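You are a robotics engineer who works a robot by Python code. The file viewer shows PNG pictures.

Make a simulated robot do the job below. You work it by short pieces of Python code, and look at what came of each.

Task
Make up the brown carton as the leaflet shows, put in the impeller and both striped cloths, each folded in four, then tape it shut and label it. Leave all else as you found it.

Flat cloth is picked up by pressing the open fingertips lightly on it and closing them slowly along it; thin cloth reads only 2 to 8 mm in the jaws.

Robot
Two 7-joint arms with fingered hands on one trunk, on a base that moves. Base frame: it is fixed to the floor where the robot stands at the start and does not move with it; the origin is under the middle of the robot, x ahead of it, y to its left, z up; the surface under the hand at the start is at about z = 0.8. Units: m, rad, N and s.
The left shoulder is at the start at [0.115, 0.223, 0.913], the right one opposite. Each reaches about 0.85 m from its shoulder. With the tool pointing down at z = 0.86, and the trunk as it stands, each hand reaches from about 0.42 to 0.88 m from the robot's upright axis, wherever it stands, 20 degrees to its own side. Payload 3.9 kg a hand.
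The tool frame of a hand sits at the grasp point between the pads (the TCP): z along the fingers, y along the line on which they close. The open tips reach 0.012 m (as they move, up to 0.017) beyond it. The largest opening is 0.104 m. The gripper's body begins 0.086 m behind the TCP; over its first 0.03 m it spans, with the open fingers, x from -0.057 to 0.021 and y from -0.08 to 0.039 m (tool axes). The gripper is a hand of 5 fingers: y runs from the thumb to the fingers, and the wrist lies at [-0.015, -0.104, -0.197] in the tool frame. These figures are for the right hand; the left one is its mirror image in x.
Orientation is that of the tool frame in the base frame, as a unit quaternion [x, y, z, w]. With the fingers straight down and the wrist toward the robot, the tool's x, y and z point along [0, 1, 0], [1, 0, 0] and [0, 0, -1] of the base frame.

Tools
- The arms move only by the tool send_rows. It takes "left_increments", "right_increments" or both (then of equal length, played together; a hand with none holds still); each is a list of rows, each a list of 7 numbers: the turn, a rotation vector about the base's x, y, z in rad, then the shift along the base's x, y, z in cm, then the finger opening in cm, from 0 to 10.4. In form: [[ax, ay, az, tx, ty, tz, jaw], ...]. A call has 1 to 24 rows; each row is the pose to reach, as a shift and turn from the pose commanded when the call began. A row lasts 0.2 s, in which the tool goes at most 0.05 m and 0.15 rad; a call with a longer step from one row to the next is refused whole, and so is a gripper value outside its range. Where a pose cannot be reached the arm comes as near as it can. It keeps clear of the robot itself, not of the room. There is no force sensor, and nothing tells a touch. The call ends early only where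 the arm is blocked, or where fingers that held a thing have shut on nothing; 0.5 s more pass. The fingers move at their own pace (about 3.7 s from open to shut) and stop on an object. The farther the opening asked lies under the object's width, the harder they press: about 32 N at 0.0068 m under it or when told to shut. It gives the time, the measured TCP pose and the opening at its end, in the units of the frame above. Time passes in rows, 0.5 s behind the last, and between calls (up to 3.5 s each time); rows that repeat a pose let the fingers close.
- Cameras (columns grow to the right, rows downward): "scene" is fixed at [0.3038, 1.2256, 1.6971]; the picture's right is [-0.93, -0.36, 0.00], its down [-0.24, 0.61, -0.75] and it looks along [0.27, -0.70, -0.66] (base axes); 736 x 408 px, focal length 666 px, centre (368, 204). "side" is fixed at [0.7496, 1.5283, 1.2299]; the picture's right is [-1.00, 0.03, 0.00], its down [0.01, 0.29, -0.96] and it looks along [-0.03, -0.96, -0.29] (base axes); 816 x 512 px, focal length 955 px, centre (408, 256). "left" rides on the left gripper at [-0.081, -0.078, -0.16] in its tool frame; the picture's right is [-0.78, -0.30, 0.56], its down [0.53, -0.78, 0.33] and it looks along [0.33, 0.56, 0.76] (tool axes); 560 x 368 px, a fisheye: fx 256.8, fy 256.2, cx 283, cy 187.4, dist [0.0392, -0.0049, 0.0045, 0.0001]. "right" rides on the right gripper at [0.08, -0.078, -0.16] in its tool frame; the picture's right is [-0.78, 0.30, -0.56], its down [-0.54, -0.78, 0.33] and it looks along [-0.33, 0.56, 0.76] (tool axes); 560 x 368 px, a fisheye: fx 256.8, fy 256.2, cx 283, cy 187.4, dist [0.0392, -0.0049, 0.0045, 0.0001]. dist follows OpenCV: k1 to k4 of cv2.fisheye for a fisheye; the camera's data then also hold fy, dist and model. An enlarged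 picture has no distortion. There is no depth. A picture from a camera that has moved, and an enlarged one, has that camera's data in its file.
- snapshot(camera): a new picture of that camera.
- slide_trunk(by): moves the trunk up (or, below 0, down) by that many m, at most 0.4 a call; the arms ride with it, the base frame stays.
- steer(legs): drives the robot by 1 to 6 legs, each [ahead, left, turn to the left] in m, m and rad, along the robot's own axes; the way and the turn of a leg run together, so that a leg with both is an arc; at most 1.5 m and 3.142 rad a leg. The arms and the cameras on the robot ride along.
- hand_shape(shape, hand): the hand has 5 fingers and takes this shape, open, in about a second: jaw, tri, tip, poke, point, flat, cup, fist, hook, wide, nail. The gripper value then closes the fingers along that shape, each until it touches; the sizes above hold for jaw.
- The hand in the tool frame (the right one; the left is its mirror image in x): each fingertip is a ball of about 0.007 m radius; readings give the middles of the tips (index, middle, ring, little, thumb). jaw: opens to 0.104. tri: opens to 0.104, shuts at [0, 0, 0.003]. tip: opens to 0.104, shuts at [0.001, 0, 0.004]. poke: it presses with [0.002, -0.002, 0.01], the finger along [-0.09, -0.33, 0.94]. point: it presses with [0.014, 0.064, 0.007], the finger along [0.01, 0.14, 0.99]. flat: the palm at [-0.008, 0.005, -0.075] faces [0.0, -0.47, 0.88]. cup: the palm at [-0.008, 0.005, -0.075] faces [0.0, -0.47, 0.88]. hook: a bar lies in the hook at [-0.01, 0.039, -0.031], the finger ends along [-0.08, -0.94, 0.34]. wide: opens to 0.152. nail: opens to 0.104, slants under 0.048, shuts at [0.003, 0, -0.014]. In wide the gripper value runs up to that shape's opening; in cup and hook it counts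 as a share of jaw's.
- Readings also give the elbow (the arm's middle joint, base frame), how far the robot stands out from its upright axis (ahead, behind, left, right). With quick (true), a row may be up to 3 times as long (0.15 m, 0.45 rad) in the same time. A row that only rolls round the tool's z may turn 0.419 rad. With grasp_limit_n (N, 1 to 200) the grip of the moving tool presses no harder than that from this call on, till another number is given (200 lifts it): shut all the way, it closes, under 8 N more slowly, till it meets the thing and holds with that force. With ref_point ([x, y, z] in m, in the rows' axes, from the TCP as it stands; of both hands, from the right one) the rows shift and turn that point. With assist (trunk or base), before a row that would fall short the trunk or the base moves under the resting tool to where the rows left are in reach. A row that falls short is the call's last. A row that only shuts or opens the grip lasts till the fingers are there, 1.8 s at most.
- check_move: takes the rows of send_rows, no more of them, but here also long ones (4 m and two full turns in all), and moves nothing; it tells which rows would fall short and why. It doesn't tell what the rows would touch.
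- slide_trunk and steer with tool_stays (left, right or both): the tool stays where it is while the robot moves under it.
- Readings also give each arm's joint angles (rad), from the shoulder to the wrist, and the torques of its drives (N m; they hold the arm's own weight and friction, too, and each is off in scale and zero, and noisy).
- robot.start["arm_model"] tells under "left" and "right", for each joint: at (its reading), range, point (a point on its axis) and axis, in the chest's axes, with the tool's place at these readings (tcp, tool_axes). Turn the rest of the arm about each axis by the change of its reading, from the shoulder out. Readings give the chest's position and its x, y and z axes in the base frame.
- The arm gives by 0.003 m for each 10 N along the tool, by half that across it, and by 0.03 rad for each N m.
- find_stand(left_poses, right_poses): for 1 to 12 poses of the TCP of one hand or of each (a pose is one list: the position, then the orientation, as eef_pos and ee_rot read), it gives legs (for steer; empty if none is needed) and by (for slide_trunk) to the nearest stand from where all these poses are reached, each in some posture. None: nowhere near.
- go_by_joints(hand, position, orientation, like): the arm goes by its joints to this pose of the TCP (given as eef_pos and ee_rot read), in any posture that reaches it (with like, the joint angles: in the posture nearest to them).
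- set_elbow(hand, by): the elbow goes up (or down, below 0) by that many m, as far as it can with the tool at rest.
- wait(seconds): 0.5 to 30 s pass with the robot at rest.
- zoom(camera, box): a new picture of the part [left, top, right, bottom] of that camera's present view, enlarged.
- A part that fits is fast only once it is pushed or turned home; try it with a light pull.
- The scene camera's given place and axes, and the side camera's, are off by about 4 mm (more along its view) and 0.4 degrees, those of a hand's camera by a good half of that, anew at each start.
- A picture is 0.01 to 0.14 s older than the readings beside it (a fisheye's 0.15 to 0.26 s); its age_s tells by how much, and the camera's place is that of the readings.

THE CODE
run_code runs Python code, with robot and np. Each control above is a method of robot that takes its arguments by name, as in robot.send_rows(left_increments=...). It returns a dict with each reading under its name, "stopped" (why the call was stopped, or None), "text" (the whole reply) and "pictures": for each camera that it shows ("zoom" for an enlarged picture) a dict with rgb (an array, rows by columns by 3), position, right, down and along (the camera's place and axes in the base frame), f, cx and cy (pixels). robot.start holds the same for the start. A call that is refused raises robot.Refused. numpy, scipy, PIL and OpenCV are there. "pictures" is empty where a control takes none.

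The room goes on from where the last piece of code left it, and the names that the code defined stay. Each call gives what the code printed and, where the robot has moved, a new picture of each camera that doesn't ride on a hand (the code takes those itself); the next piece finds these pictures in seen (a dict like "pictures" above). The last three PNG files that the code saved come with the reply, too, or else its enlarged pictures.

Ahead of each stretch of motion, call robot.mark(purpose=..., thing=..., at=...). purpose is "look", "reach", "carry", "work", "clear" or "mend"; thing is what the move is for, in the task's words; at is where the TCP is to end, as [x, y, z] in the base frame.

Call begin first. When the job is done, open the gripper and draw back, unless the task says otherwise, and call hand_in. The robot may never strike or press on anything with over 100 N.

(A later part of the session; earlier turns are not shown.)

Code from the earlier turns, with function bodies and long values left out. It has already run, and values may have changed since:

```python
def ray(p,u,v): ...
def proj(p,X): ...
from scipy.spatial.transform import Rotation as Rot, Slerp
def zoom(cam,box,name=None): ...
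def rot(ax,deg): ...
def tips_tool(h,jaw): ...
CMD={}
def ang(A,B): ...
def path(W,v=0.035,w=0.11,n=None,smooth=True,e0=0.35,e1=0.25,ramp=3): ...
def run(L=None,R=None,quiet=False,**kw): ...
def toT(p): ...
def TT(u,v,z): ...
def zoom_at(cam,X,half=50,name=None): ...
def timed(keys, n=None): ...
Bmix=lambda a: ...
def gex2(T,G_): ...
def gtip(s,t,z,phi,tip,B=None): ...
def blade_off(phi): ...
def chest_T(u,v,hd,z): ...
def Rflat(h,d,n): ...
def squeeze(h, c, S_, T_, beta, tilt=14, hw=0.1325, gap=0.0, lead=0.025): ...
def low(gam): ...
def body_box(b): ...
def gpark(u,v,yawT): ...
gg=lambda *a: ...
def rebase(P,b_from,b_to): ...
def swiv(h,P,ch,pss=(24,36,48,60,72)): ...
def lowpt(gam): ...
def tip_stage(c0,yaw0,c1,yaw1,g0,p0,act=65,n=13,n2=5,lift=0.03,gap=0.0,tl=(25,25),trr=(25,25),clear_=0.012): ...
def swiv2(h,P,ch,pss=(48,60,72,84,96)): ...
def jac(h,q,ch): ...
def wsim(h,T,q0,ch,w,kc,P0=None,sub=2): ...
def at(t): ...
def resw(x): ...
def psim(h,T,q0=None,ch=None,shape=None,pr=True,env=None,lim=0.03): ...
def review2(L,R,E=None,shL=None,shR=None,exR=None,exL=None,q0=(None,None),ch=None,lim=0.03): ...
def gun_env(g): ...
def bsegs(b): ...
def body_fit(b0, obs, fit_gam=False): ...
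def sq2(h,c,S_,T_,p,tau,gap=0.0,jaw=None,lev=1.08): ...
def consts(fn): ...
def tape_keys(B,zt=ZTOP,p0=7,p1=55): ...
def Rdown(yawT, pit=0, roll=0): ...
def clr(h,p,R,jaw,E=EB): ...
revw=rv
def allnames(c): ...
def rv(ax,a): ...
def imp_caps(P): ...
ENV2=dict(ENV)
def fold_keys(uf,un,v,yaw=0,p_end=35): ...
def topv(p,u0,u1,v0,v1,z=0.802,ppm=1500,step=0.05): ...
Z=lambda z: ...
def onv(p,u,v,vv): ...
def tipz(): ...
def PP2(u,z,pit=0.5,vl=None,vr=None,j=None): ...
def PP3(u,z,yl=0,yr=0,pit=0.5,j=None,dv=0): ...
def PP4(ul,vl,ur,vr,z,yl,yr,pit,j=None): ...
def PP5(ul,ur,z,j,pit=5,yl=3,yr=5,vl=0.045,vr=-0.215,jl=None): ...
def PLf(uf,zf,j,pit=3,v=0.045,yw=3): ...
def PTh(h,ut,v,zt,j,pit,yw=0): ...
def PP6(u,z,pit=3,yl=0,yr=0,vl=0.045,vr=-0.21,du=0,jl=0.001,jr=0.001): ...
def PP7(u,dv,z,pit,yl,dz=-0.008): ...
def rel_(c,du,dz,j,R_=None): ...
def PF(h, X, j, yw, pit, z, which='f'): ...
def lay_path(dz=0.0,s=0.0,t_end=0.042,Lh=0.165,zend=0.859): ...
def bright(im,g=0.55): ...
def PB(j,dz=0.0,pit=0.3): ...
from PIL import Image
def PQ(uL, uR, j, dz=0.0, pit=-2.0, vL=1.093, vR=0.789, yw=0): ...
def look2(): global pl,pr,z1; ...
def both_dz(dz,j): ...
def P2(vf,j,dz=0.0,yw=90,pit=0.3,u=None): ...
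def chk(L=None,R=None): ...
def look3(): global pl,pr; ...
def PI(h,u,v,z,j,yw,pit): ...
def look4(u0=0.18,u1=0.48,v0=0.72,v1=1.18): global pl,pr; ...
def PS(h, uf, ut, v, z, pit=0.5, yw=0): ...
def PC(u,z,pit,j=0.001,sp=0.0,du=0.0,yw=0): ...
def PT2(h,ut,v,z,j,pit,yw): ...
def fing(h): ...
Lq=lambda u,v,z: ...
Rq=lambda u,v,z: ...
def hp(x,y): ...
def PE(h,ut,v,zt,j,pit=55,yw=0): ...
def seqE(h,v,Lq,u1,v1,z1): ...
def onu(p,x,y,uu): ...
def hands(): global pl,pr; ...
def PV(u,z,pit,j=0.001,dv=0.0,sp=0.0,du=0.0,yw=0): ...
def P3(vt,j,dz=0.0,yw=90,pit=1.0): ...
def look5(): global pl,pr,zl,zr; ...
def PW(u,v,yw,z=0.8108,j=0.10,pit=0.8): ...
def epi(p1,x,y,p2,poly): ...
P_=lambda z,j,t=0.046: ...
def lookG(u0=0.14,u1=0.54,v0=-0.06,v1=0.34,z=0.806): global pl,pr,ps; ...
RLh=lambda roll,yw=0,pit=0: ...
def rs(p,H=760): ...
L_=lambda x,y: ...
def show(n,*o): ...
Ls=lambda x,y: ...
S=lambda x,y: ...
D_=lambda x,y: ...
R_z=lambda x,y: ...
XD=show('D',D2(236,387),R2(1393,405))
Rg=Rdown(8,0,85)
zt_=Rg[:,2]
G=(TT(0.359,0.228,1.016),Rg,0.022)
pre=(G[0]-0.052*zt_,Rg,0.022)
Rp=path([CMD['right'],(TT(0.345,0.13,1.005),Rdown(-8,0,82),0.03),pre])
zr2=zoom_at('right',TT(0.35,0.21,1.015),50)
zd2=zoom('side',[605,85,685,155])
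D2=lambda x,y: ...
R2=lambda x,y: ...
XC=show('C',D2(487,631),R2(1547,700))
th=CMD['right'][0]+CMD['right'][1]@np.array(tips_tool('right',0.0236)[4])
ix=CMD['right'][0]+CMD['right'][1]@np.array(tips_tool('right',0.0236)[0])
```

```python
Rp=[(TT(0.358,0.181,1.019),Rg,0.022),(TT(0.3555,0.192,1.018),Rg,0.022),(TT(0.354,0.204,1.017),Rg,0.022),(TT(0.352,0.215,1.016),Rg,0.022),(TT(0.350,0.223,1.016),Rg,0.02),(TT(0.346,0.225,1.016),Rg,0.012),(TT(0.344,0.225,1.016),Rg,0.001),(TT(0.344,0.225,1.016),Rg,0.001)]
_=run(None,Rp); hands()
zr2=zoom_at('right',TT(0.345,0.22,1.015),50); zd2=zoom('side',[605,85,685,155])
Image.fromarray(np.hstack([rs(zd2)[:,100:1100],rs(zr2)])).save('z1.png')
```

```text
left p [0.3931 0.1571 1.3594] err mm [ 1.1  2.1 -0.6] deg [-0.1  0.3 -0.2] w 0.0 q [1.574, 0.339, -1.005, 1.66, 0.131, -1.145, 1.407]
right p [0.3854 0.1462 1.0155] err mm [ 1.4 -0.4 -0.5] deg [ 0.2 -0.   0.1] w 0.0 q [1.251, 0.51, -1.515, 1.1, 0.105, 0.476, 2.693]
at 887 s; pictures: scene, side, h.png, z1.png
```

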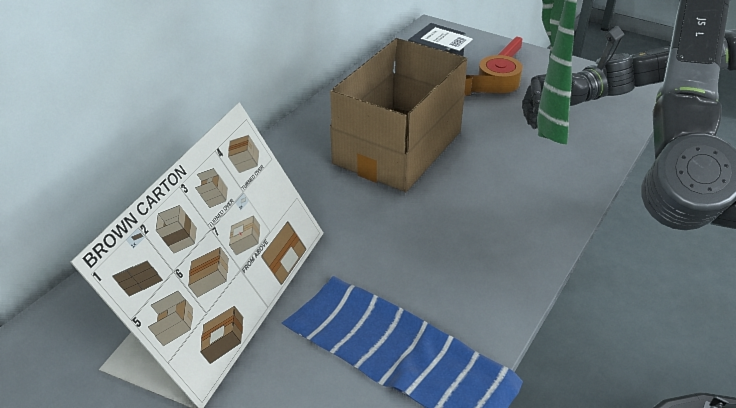

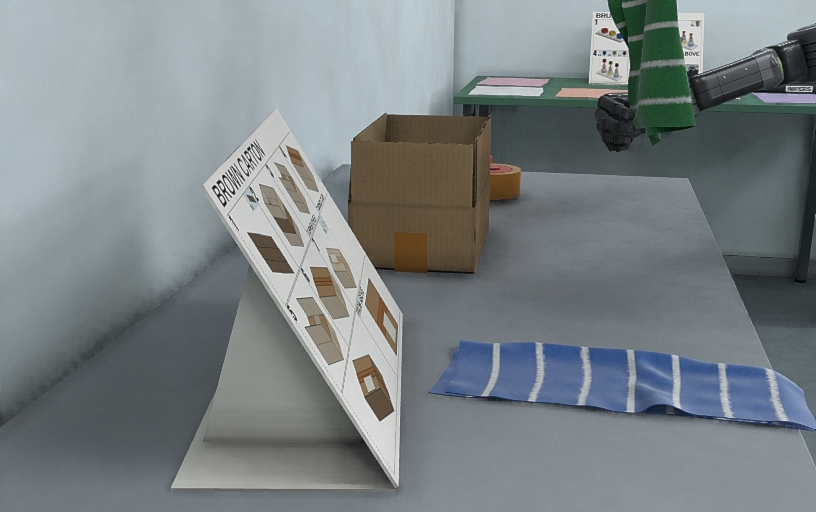

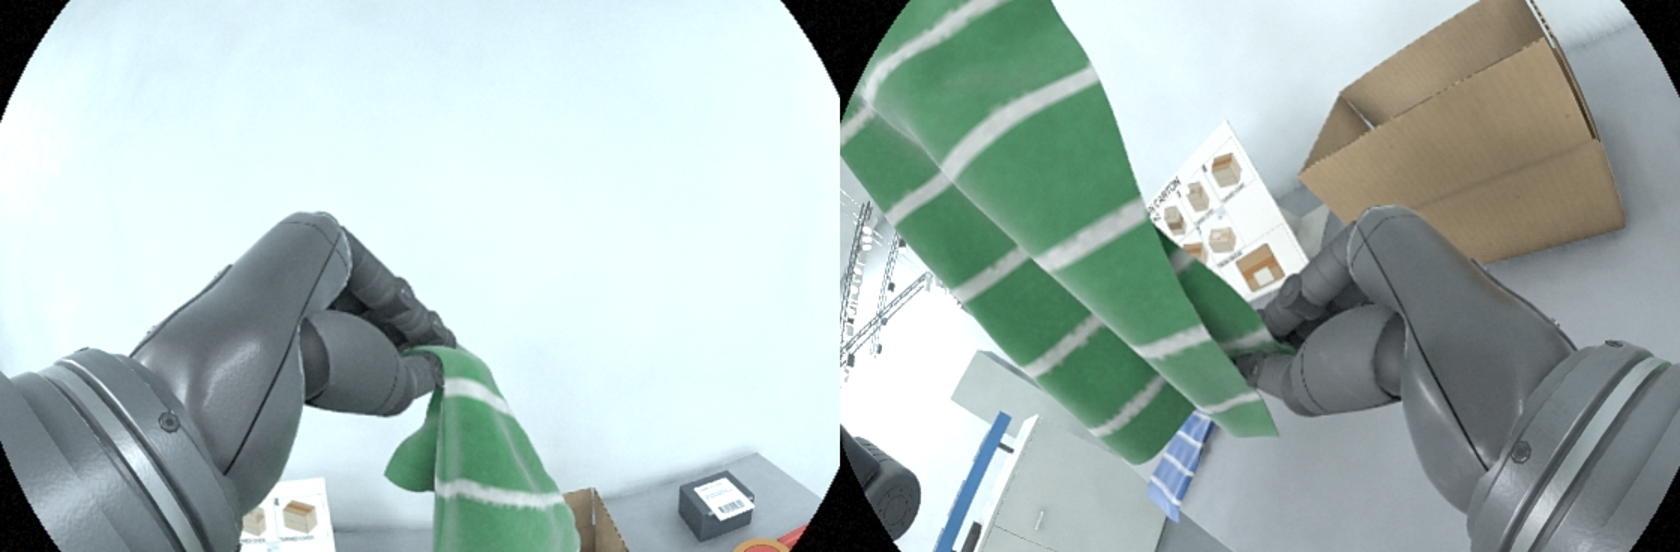

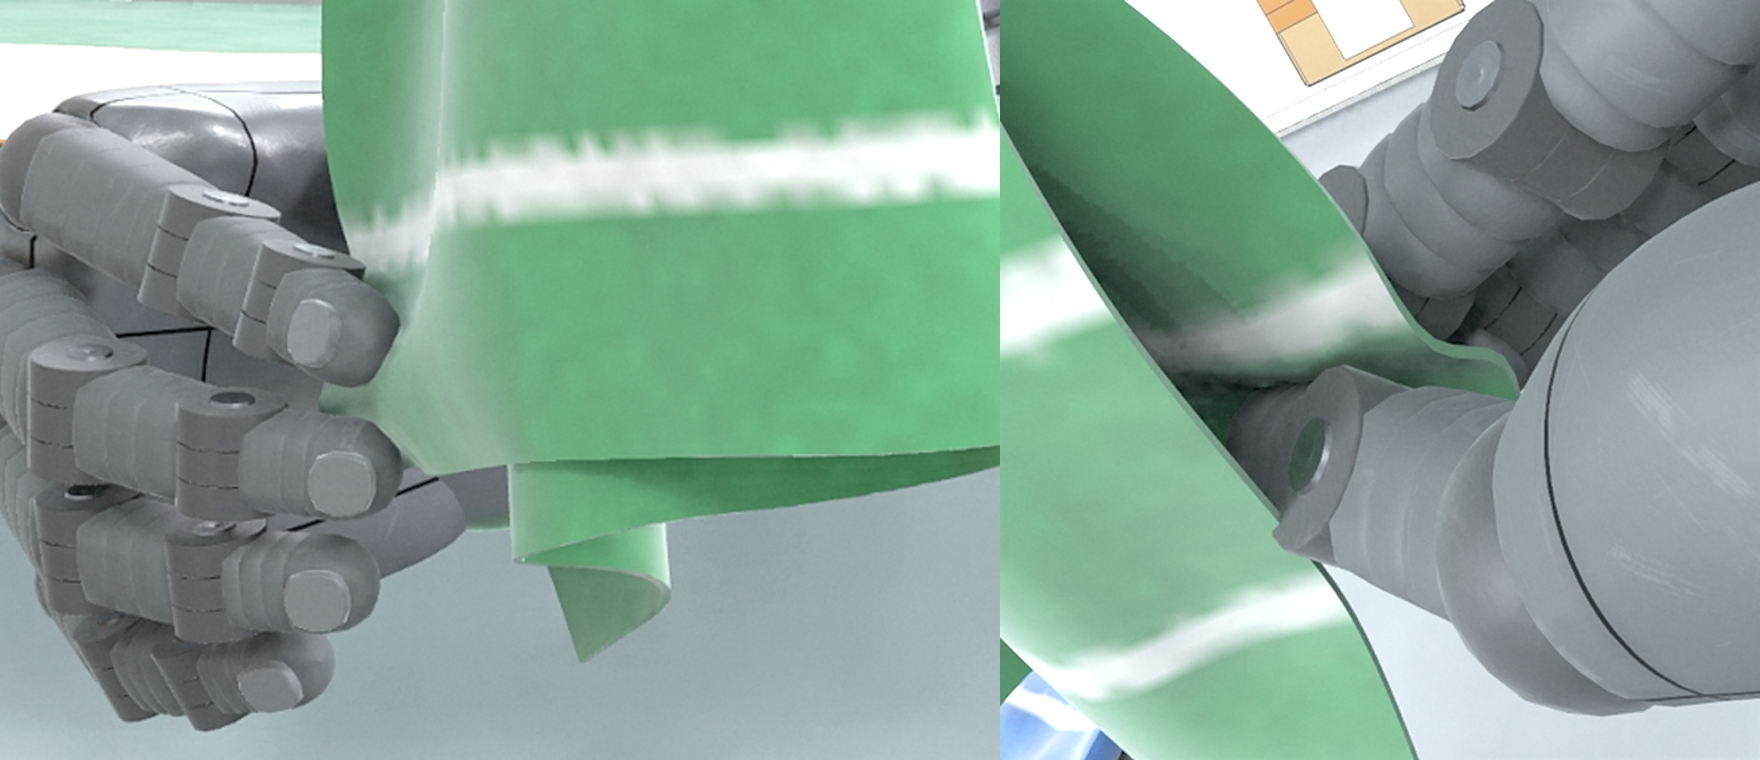

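```python
import linecache
n=20; pl0,Rl0,_j=CMD['left']; pr0,Rr0,_j=CMD['right']
a0=toT(pl0); b0=toT(pr0); th0=np.degrees(np.arctan2(a0[2]-b0[2],a0[1]-b0[1]))
sm=lambda x:x*x*(3-2*x)
SL=Slerp([0,1],Rot.from_matrix([Rl0,Rdown(0,22)])); SR=Slerp([0,1],Rot.from_matrix([Rr0,Rdown(0,22)]))
Lp=[];Rp=[]
for i in range(1,n+1):
    s=0.75*sm(i/n)+0.25*i/n; th=np.radians(th0*(1-s)); d=0.344-0.03*np.sin(np.pi*s)-0.008*s
    m=(a0+b0)/2*(1-s)+np.array([0.28,0.228,1.125])*s+np.array([0,0,0.04*np.sin(np.pi*s)])
    e=np.array([(a0[0]-b0[0])*(1-s),d*np.cos(th),d*np.sin(th)])/2
    Lp.append((TT(*(m+e)),SL(s).as_matrix(),0.001)); Rp.append((TT(*(m-e)),SR(s).as_matrix(),0.001))
_=revw(Lp,Rp,ENV2); chk(Lp,Rp)
```

```text
left n 20 ikerr 0.0000 margin 0.55 (J4 row 19) elbow z min 1.156 q [ 1.41  0.76 -1.08  1.97  0.66 -1.45  1.04] {}
right n 20 ikerr 0.0000 margin -0.37 (J3 row 18) elbow z min 1.101 q [ 2.71  0.1  -2.93  1.97  0.63 -0.39  2.46] {}
 arms 0.136 row 19 chest 0.244 steps [0.024, 0.053] [0.017, 0.107]
  near: 
every row is in reach
left fingertips at the last pose, as now bent (base frame): [[0.362, 0.322, 1.122], [0.363, 0.339, 1.121], [0.364, 0.355, 1.124], [0.365, 0.371, 1.136], [0.353, 0.331, 1.117]]
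right fingertips at the last pose, as now bent (base frame): [[0.291, 0.005, 1.121], [0.287, -0.012, 1.12], [0.282, -0.029, 1.124], [0.275, -0.042, 1.138], [0.28, 0.0, 1.118]]
at 887 s; pictures: scene, side
```

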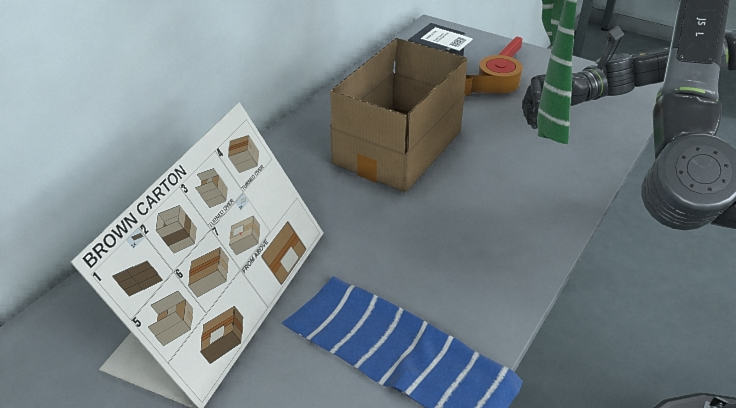

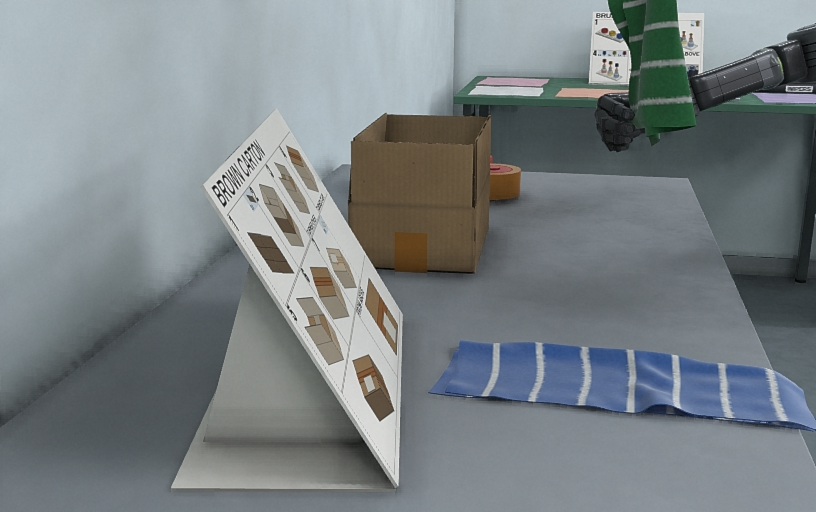

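```python
robot.mark(purpose='work',thing='green striped cloth',at=TT(0.28,0.228,1.125).tolist())
try: run(Lp,Rp)
except RuntimeError as e: print('stop',e)
hands()
```

```text
left p [0.3596 0.3284 1.1242] err mm [ 1.7  1.1 -0.8] deg [-0.1  0.1  0.3] w 0.0 q [1.435, 0.766, -1.115, 1.967, 0.67, -1.442, 1.059]
right p [ 0.2873 -0.0007  1.1247] err mm [ 0.9  0.3 -0.3] deg [-0.   0.4 -0.2] w 0.0 q [2.382, 0.649, -2.318, 1.97, 0.916, -0.895, 1.641]
at 894 s; pictures: scene, side, h.png
```

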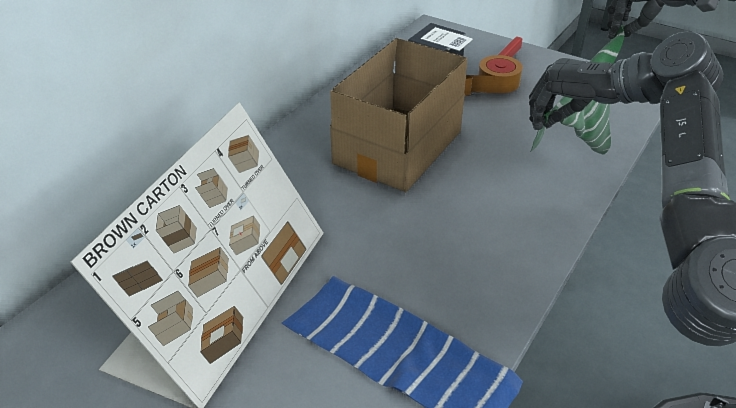

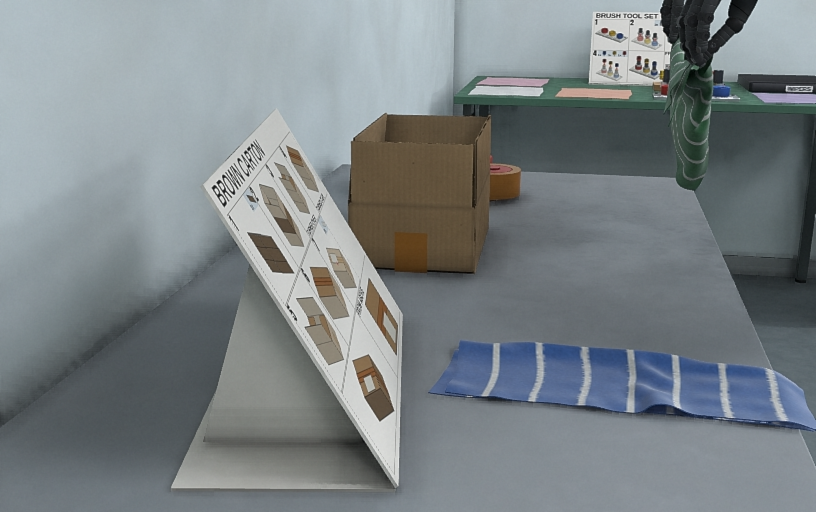

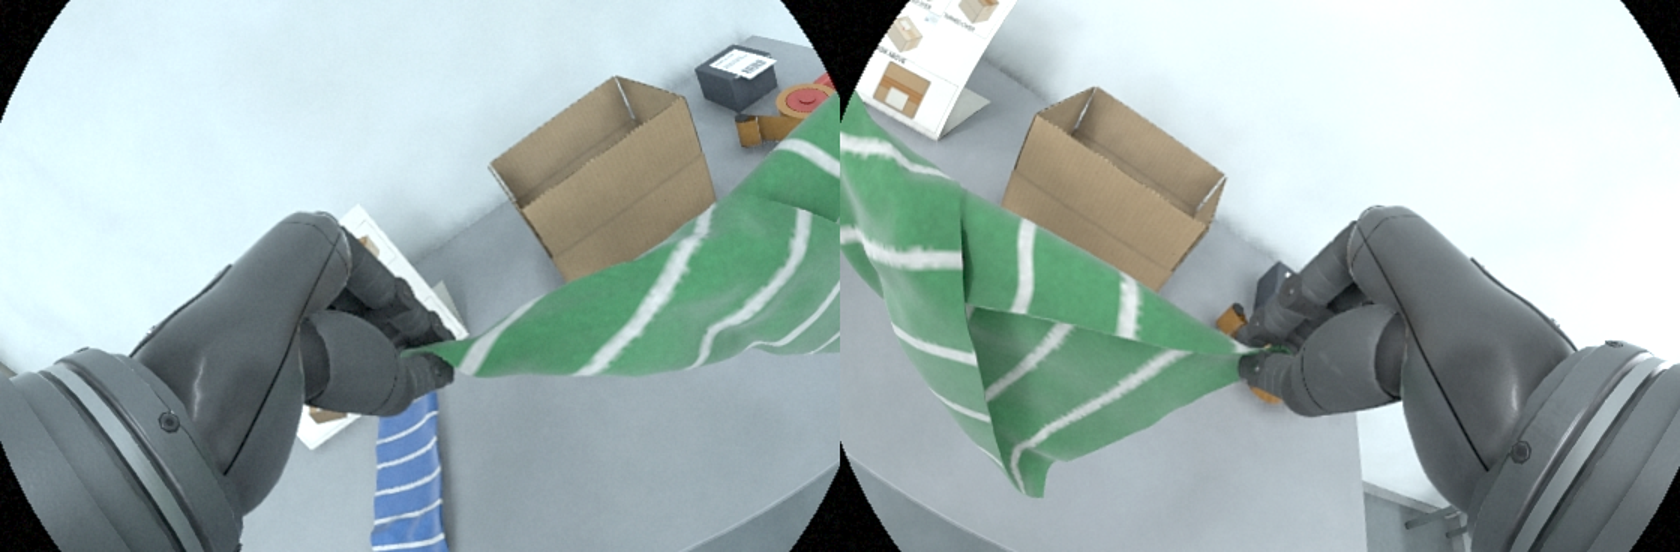

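```python
zl=zoom('left',[260,40,560,340]); zr=zoom('right',[0,50,300,350]); Image.fromarray(np.hstack([rs(zl),rs(zr)])).save('z1.png')
zs=zoom('scene',[510,10,660,170]); zd=zoom('side',[620,20,760,200]); Image.fromarray(np.hstack([rs(zs)[:,300:1070],rs(zd)[:,350:850]])).save('z2.png')
```

```text
at 894 s; pictures: z1.png, z2.png
```

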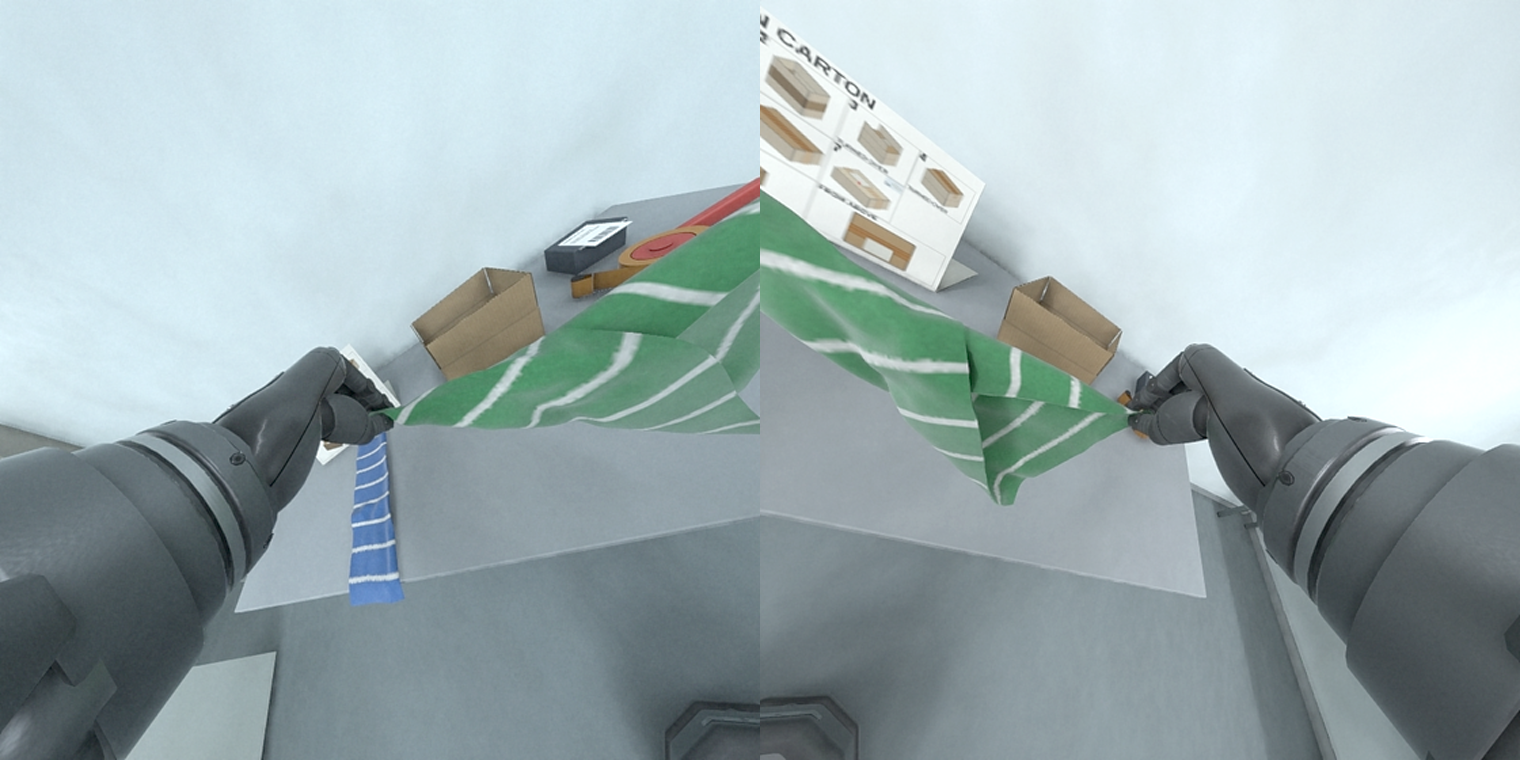

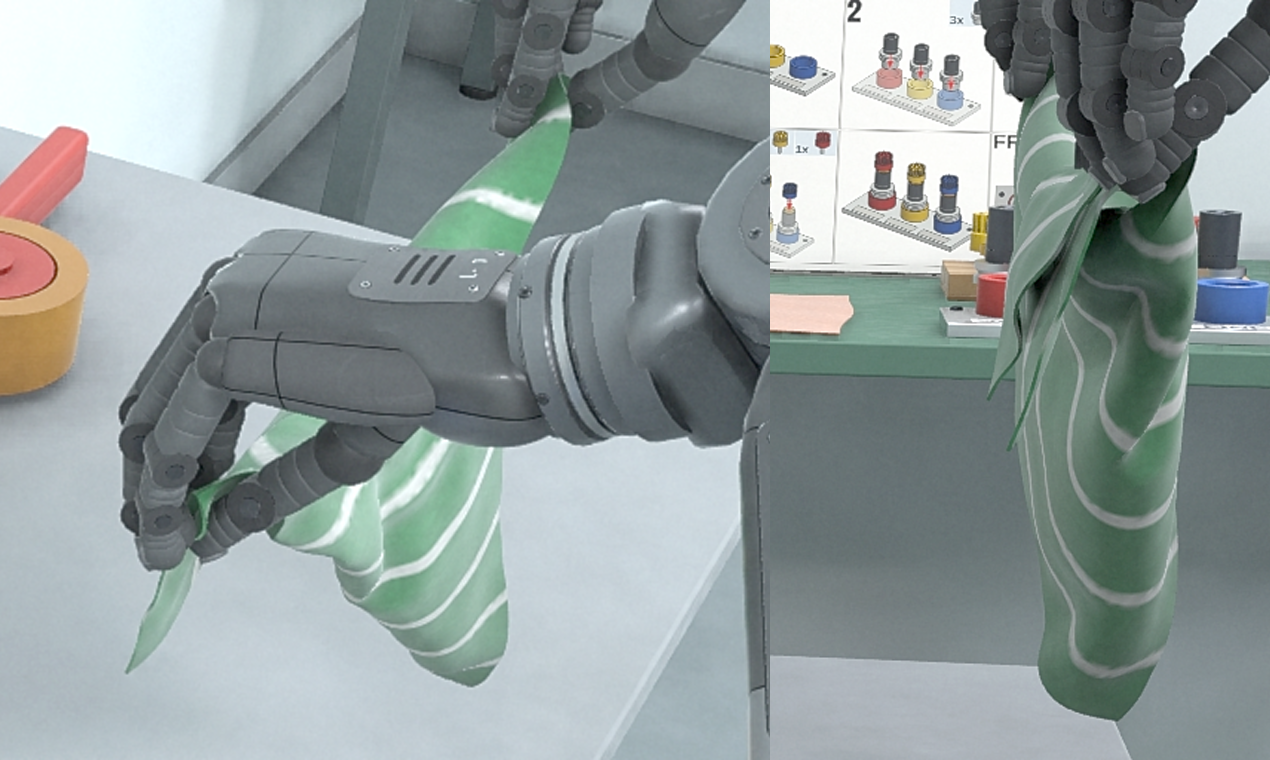

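```python
pl0,Rl0,_j=CMD['left']
KR=[(0,CMD['right']),(3,(TT(0.285,0.07,1.16),Rdown(-2,25,3),0.001)),(10,(TT(0.32,0.14,1.29),Rdown(-10,42,20),0.001)),(17,(TT(0.35,0.21,1.375),Rdown(-18,55,35),0.001)),(20,(TT(0.35,0.21,1.375),Rdown(-18,55,35),0.001))]
KL=[(0,CMD['left']),(2,(TT(0.28,0.395,1.135),Rl0,0.001)),(4,(TT(0.28,0.40,1.15),Rl0,0.022)),(8,(TT(0.275,0.45,1.15),Rdown(8,18,-18),0.04)),(15,(TT(0.28,0.43,1.05),Rdown(22,8,-55),0.045)),(20,(TT(0.29,0.38,0.99),Rdown(30,0,-78),0.045))]
Lp=timed(KL); Rp=timed(KR)
print([round(float(np.linalg.norm(a[0]-b[0])),3) for a,b in zip(Lp,Rp)][:6])
_=revw(Lp,Rp,ENV2); chk(Lp,Rp)
```

```text
[0.334, 0.33, 0.327, 0.325, 0.329, 0.339]
left n 20 ikerr 0.0000 margin 0.54 (J6 row 3) elbow z min 0.964 q [ 0.42  0.71 -0.54  1.86  0.3  -0.44  1.95] {}
right n 20 ikerr 0.0000 margin 0.27 (J3 row 0) elbow z min 1.355 q [ 2.17  0.45 -1.77  1.63  0.4  -0.98  1.94] {}
 arms 0.131 row 2 chest 0.241 steps [0.021, 0.116] [0.024, 0.063]
  near: 
every row is in reach
left fingertips at the last pose, as now bent (base frame): [[0.37, 0.307, 0.994], [0.366, 0.309, 0.978], [0.363, 0.316, 0.963], [0.36, 0.331, 0.95], [0.358, 0.304, 0.988]]
right fingertips at the last pose, as now bent (base frame): [[0.391, 0.137, 1.376], [0.39, 0.121, 1.368], [0.388, 0.104, 1.365], [0.377, 0.088, 1.369], [0.386, 0.134, 1.365]]
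at 894 s; pictures: scene, side
```

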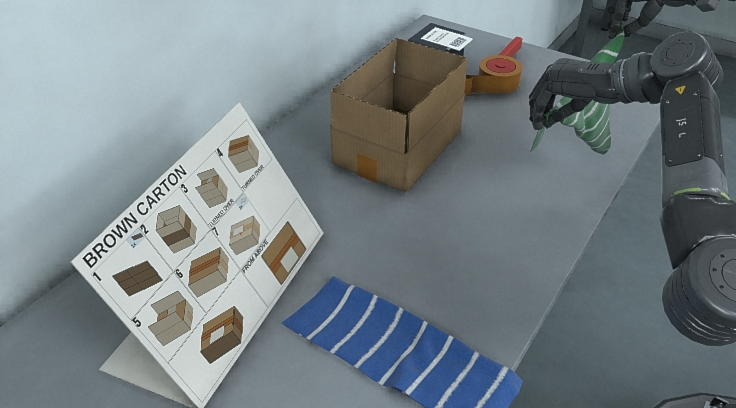

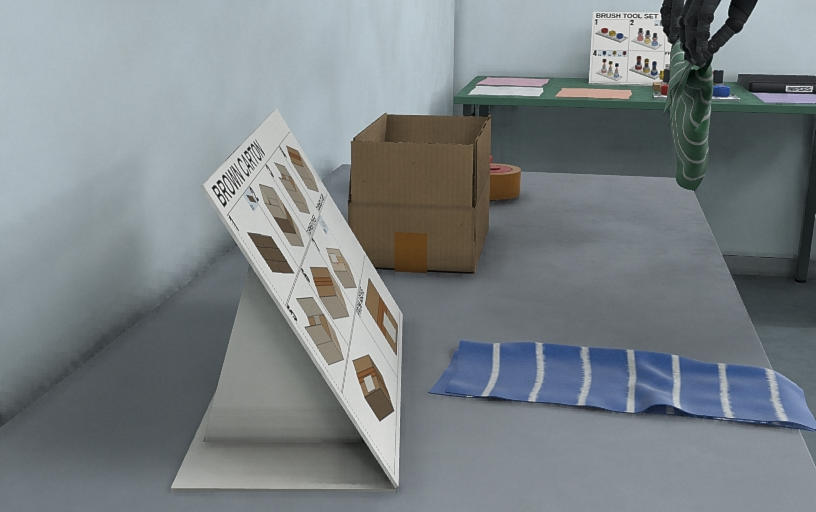

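```python
robot.mark(purpose='mend',thing='green striped cloth',at=TT(0.35,0.21,1.375).tolist())
try: run(Lp,Rp)
except RuntimeError as e: print('stop',e)
hands()
zs=zoom('scene',[490,0,640,170]); zd=zoom('side',[570,0,740,210]); Image.fromarray(np.hstack([rs(zs)[:,300:1070],rs(zd)[:,300:900]])).save('z2.png')
```

```text
left p [0.3655 0.31   0.9901] err mm [1.2 0.5 0.1] deg [0.1 0.1 0.2] w 0.0432 q [0.428, 0.716, -0.55, 1.866, 0.288, -0.45, 1.976]
right p [0.3871 0.13   1.3743] err mm [ 0.4 -0.6 -0.7] deg [-0.   0.2 -0.2] w 0.0 q [2.271, 0.429, -1.894, 1.634, 0.428, -0.946, 2.042]
at 902 s; pictures: scene, side, h.png, z2.png
```

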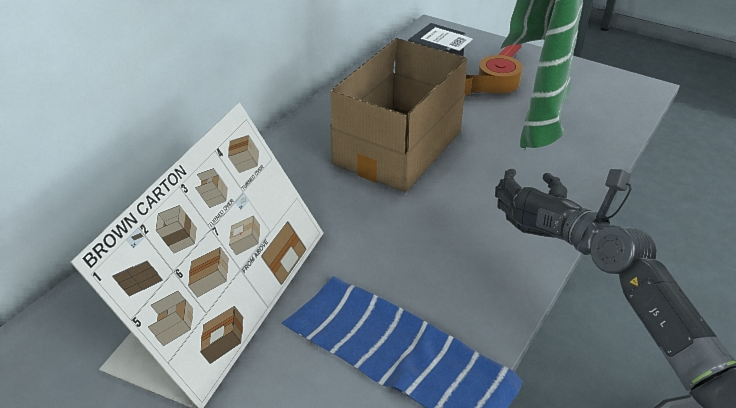

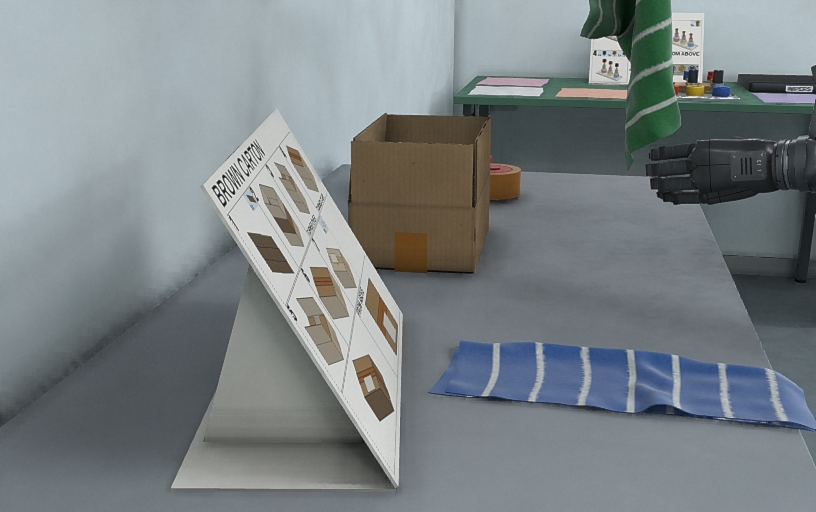

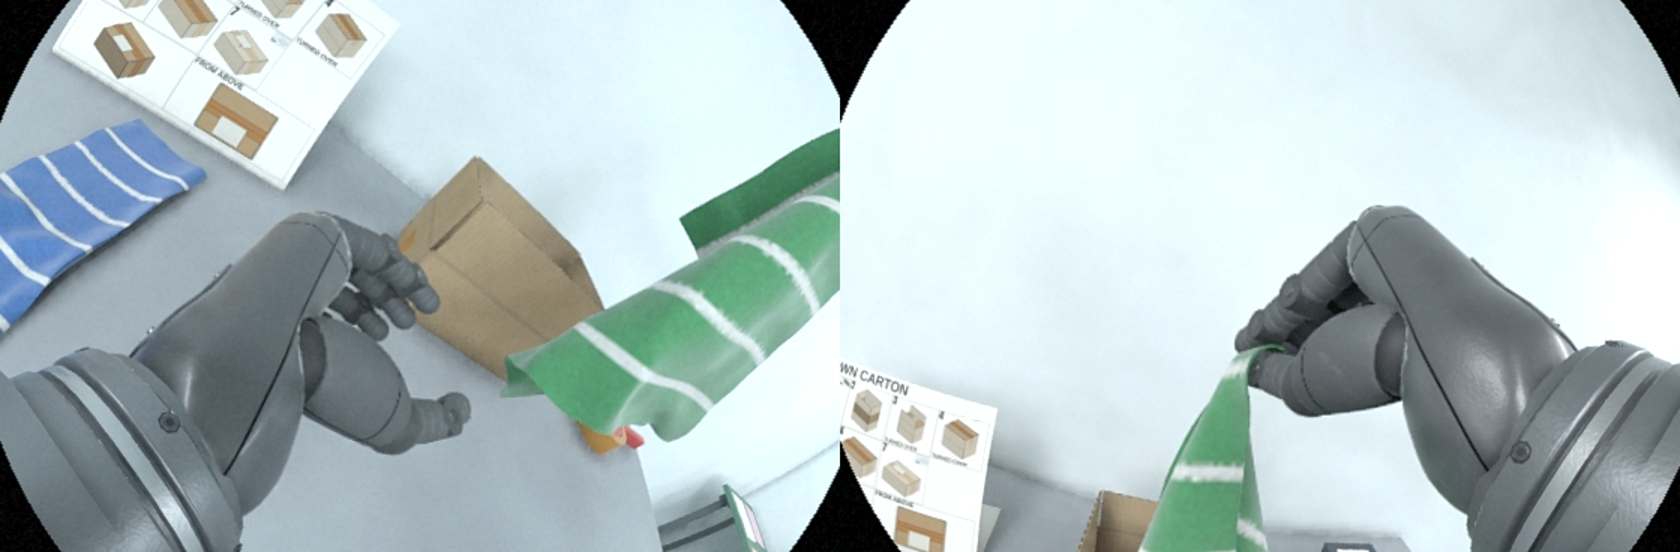

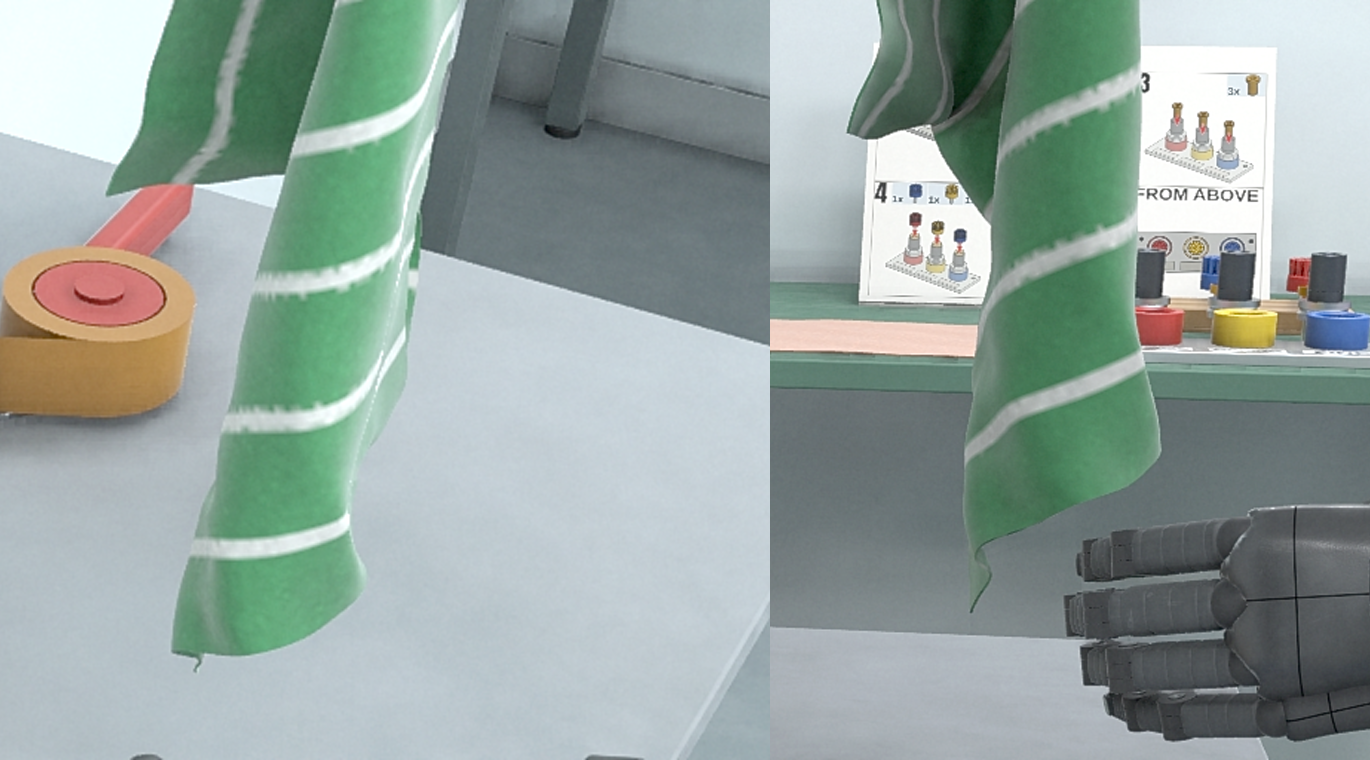

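```python
zl=zoom('left',[320,170,500,330]); zr=zoom('right',[180,200,340,368]); Image.fromarray(np.hstack([rs(zl),rs(zr)])).save('z1.png')
zl3=zoom('left',[420,60,560,260]); Image.fromarray(rs(zl3)).save('z3.png')
```

```text
at 906 s; pictures: z1.png, z3.png
```

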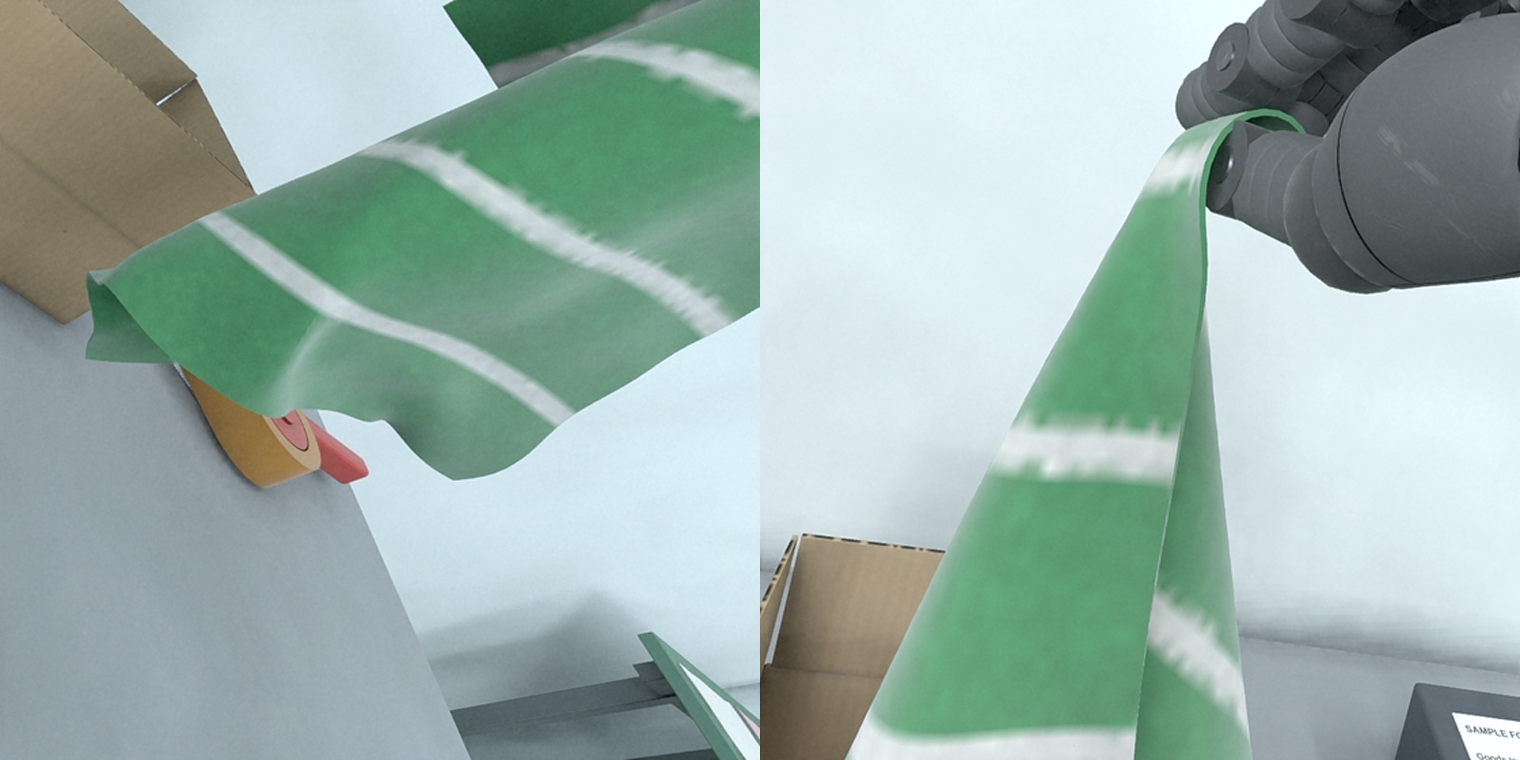

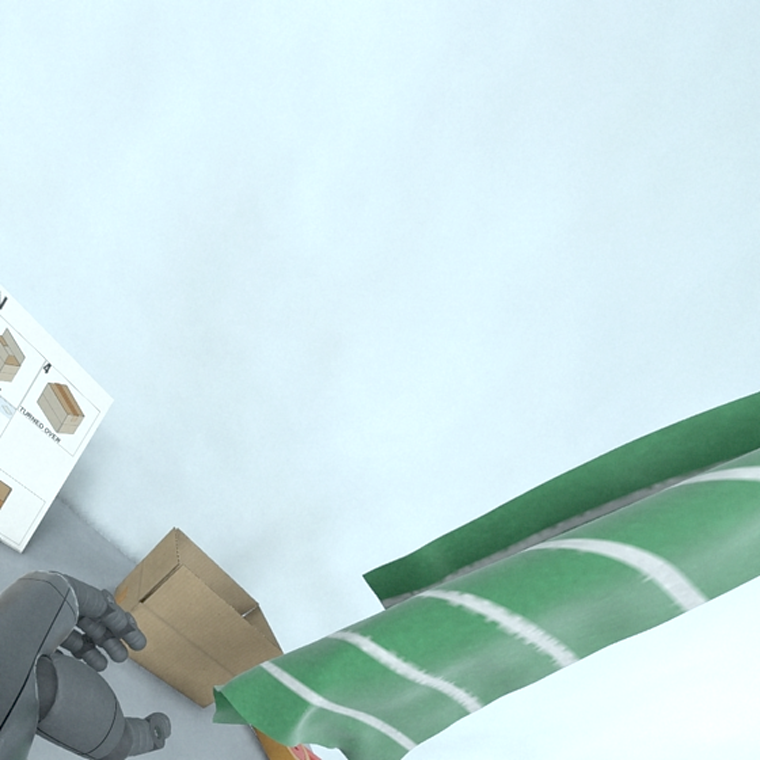

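```python
def Rtw(yw,pit,tw): return Rdown(yw,pit)@rot((0,0,1),tw)
R_=CMD['right'][1]; print('now x',np.round(toT(R_[:,0]),2),'y',np.round(toT(R_[:,1]),2),'z',np.round(toT(R_[:,2]),2))
for yw,pit,tw in ((0,70,-50),(0,80,-70),(-15,80,-70),(-25,75,-60),(-30,85,-85)):
    R_=Rtw(yw,pit,tw); print((yw,pit,tw),'x',np.round(toT(R_[:,0]),2),'y',np.round(toT(R_[:,1]),2),'z',np.round(toT(R_[:,2]),2),ang(R_,CMD['right'][1]))
    Rp=path([CMD['right'],(TT(0.35,0.21,1.375),R_,0.001)],w=0.14); print(len(Rp)); _=revw(None,Rp,ENV2); chk(None,Rp)
```

```text
now x [-0.19  0.92  0.33] y [ 0.55 -0.18  0.82] z [ 0.82  0.34 -0.47]
(0, 70, -50) x [-0.26  0.64 -0.72] y [0.22 0.77 0.6 ] z [ 0.94  0.   -0.34] 1.1516836963054524
12
right n 12 ikerr 0.0000 margin 0.42 (J3 row 11) elbow z min 1.377 q [ 2.44  0.4  -2.15  1.59  0.3  -0.48  1.24] {}
 arms 0.303 row 7 chest 0.265 steps None [0.0, 0.125]
  table [('L', 0.144, 0), ('R', 0.505, 11)]
  near: 
every row is in reach
right fingertips at the last pose, as now bent (base frame): [[0.39, 0.135, 1.369], [0.392, 0.121, 1.381], [0.392, 0.111, 1.395], [0.381, 0.106, 1.411], [0.388, 0.123, 1.368]]
(0, 80, -70) x [-0.16  0.34 -0.93] y [0.06 0.94 0.34] z [ 0.98  0.   -0.17] 1.5359714799557453
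14
right n 14 ikerr 0.0000 margin 0.34 (J3 row 13) elbow z min 1.377 q [ 2.47  0.4  -2.22  1.59  0.07 -0.33  1.12] {}
 arms 0.300 row 7 chest 0.265 steps None [0.0, 0.137]
  table [('L', 0.144, 0), ('R', 0.482, 13)]
  near: 
every row is in reach
right fingertips at the last pose, as now bent (base frame): [[0.39, 0.133, 1.368], [0.392, 0.125, 1.384], [0.391, 0.12, 1.4], [0.379, 0.119, 1.417], [0.389, 0.121, 1.371]]
(-15, 80, -70) x [-0.07  0.37 -0.93] y [0.3  0.89 0.34] z [ 0.95 -0.25 -0.17] 1.517727213982821
14
right n 14 ikerr 0.0000 margin 0.32 (J3 row 12) elbow z min 1.378 q [ 2.53  0.26 -2.24  1.6   0.47 -0.63  0.88] {}
 arms 0.280 row 9 chest 0.265 steps None [0.0, 0.136]
  table [('L', 0.144, 0), ('R', 0.482, 13)]
  near: 
every row is in reach
right fingertips at the last pose, as now bent (base frame): [[0.391, 0.133, 1.368], [0.39, 0.124, 1.384], [0.388, 0.119, 1.4], [0.377, 0.122, 1.417], [0.387, 0.121, 1.371]]
(-25, 75, -60) x [ 0.01  0.55 -0.84] y [0.48 0.73 0.48] z [ 0.88 -0.41 -0.26] 1.3403511535689019
13
right n 13 ikerr 0.0000 margin 0.41 (J3 row 11) elbow z min 1.379 q [ 2.48  0.18 -2.15  1.53  0.63 -0.92  0.91] {}
 arms 0.252 row 12 chest 0.265 steps None [0.0, 0.131]
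  table [('L', 0.144, 0), ('R', 0.491, 12)]
  near: 
every row is in reach
right fingertips at the last pose, as now bent (base frame): [[0.391, 0.133, 1.369], [0.389, 0.122, 1.382], [0.385, 0.115, 1.398], [0.373, 0.117, 1.414], [0.385, 0.123, 1.369]]
(-30, 85, -85) x [-0.03  0.12 -0.99] y [0.5  0.86 0.09] z [ 0.86 -0.5  -0.09] 1.7927638063427969
16
right n 16 ikerr 0.0000 margin 0.32 (J3 row 14) elbow z min 1.379 q [ 2.54  0.11 -2.23  1.49  0.82 -0.82  0.42] {}
 arms 0.266 row 12 chest 0.265 steps None [0.0, 0.136]
  table [('L', 0.144, 0), ('R', 0.484, 15)]
  near: 
every row is in reach
right fingertips at the last pose, as now bent (base frame): [[0.39, 0.13, 1.368], [0.39, 0.126, 1.385], [0.388, 0.126, 1.402], [0.379, 0.135, 1.418], [0.384, 0.121, 1.374]]
at 906 s; pictures: scene, side
```

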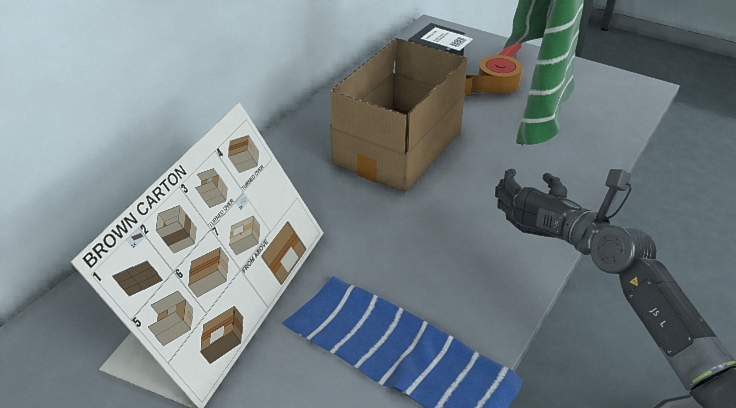

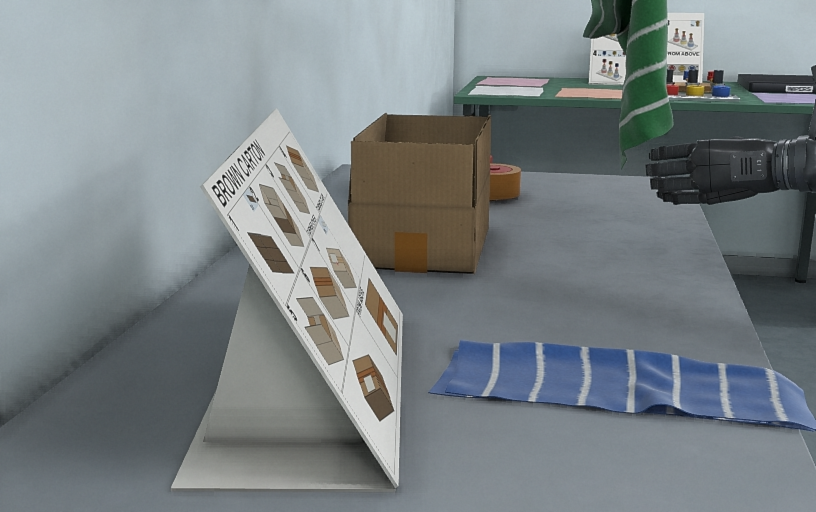

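```python
Rp=path([CMD['right'],(TT(0.355,0.23,1.38),Rtw(-30,80,-80),0.001)],w=0.12); chk(None,Rp)
robot.mark(purpose='mend',thing='green striped cloth',at=TT(0.355,0.23,1.38).tolist())
try: run(None,Rp)
except RuntimeError as e: print('stop',e)
```

```text
every row is in reach
right fingertips at the last pose, as now bent (base frame): [[0.399, 0.149, 1.373], [0.399, 0.143, 1.39], [0.398, 0.141, 1.407], [0.389, 0.149, 1.423], [0.393, 0.14, 1.377]]
left p [0.3655 0.3105 0.9901] err mm [1.2 1.  0.1] deg [0.1 0.1 0.2] w 0.0432 q [0.428, 0.714, -0.55, 1.864, 0.286, -0.449, 1.976]
right p [0.3966 0.1492 1.38  ] err mm [0.8 0.1 0. ] deg [ 0.1  0.1 -0.1] w 0.0 q [2.416, 0.126, -2.032, 1.4, 0.827, -0.927, 0.34]
at 910 s; pictures: scene, side
```

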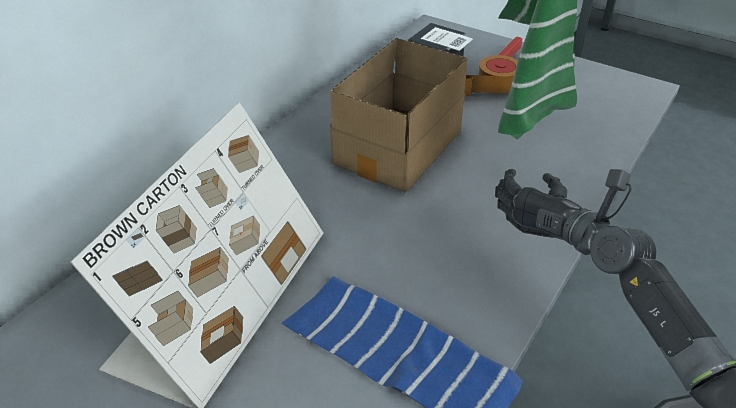

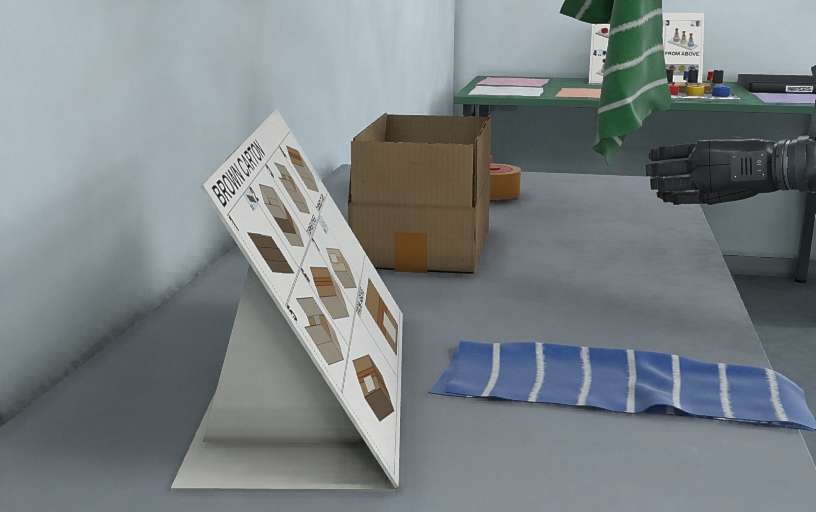

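```python
hands()
zs=zoom('scene',[470,20,620,190]); zd=zoom('side',[570,0,740,210]); Image.fromarray(np.hstack([rs(zs)[:,300:1070],rs(zd)[:,300:900]])).save('z2.png')
zl=zoom('left',[300,170,480,330]); Image.fromarray(rs(zl)).save('z1.png')
```

```text
at 914 s; pictures: h.png, z2.png, z1.png
```

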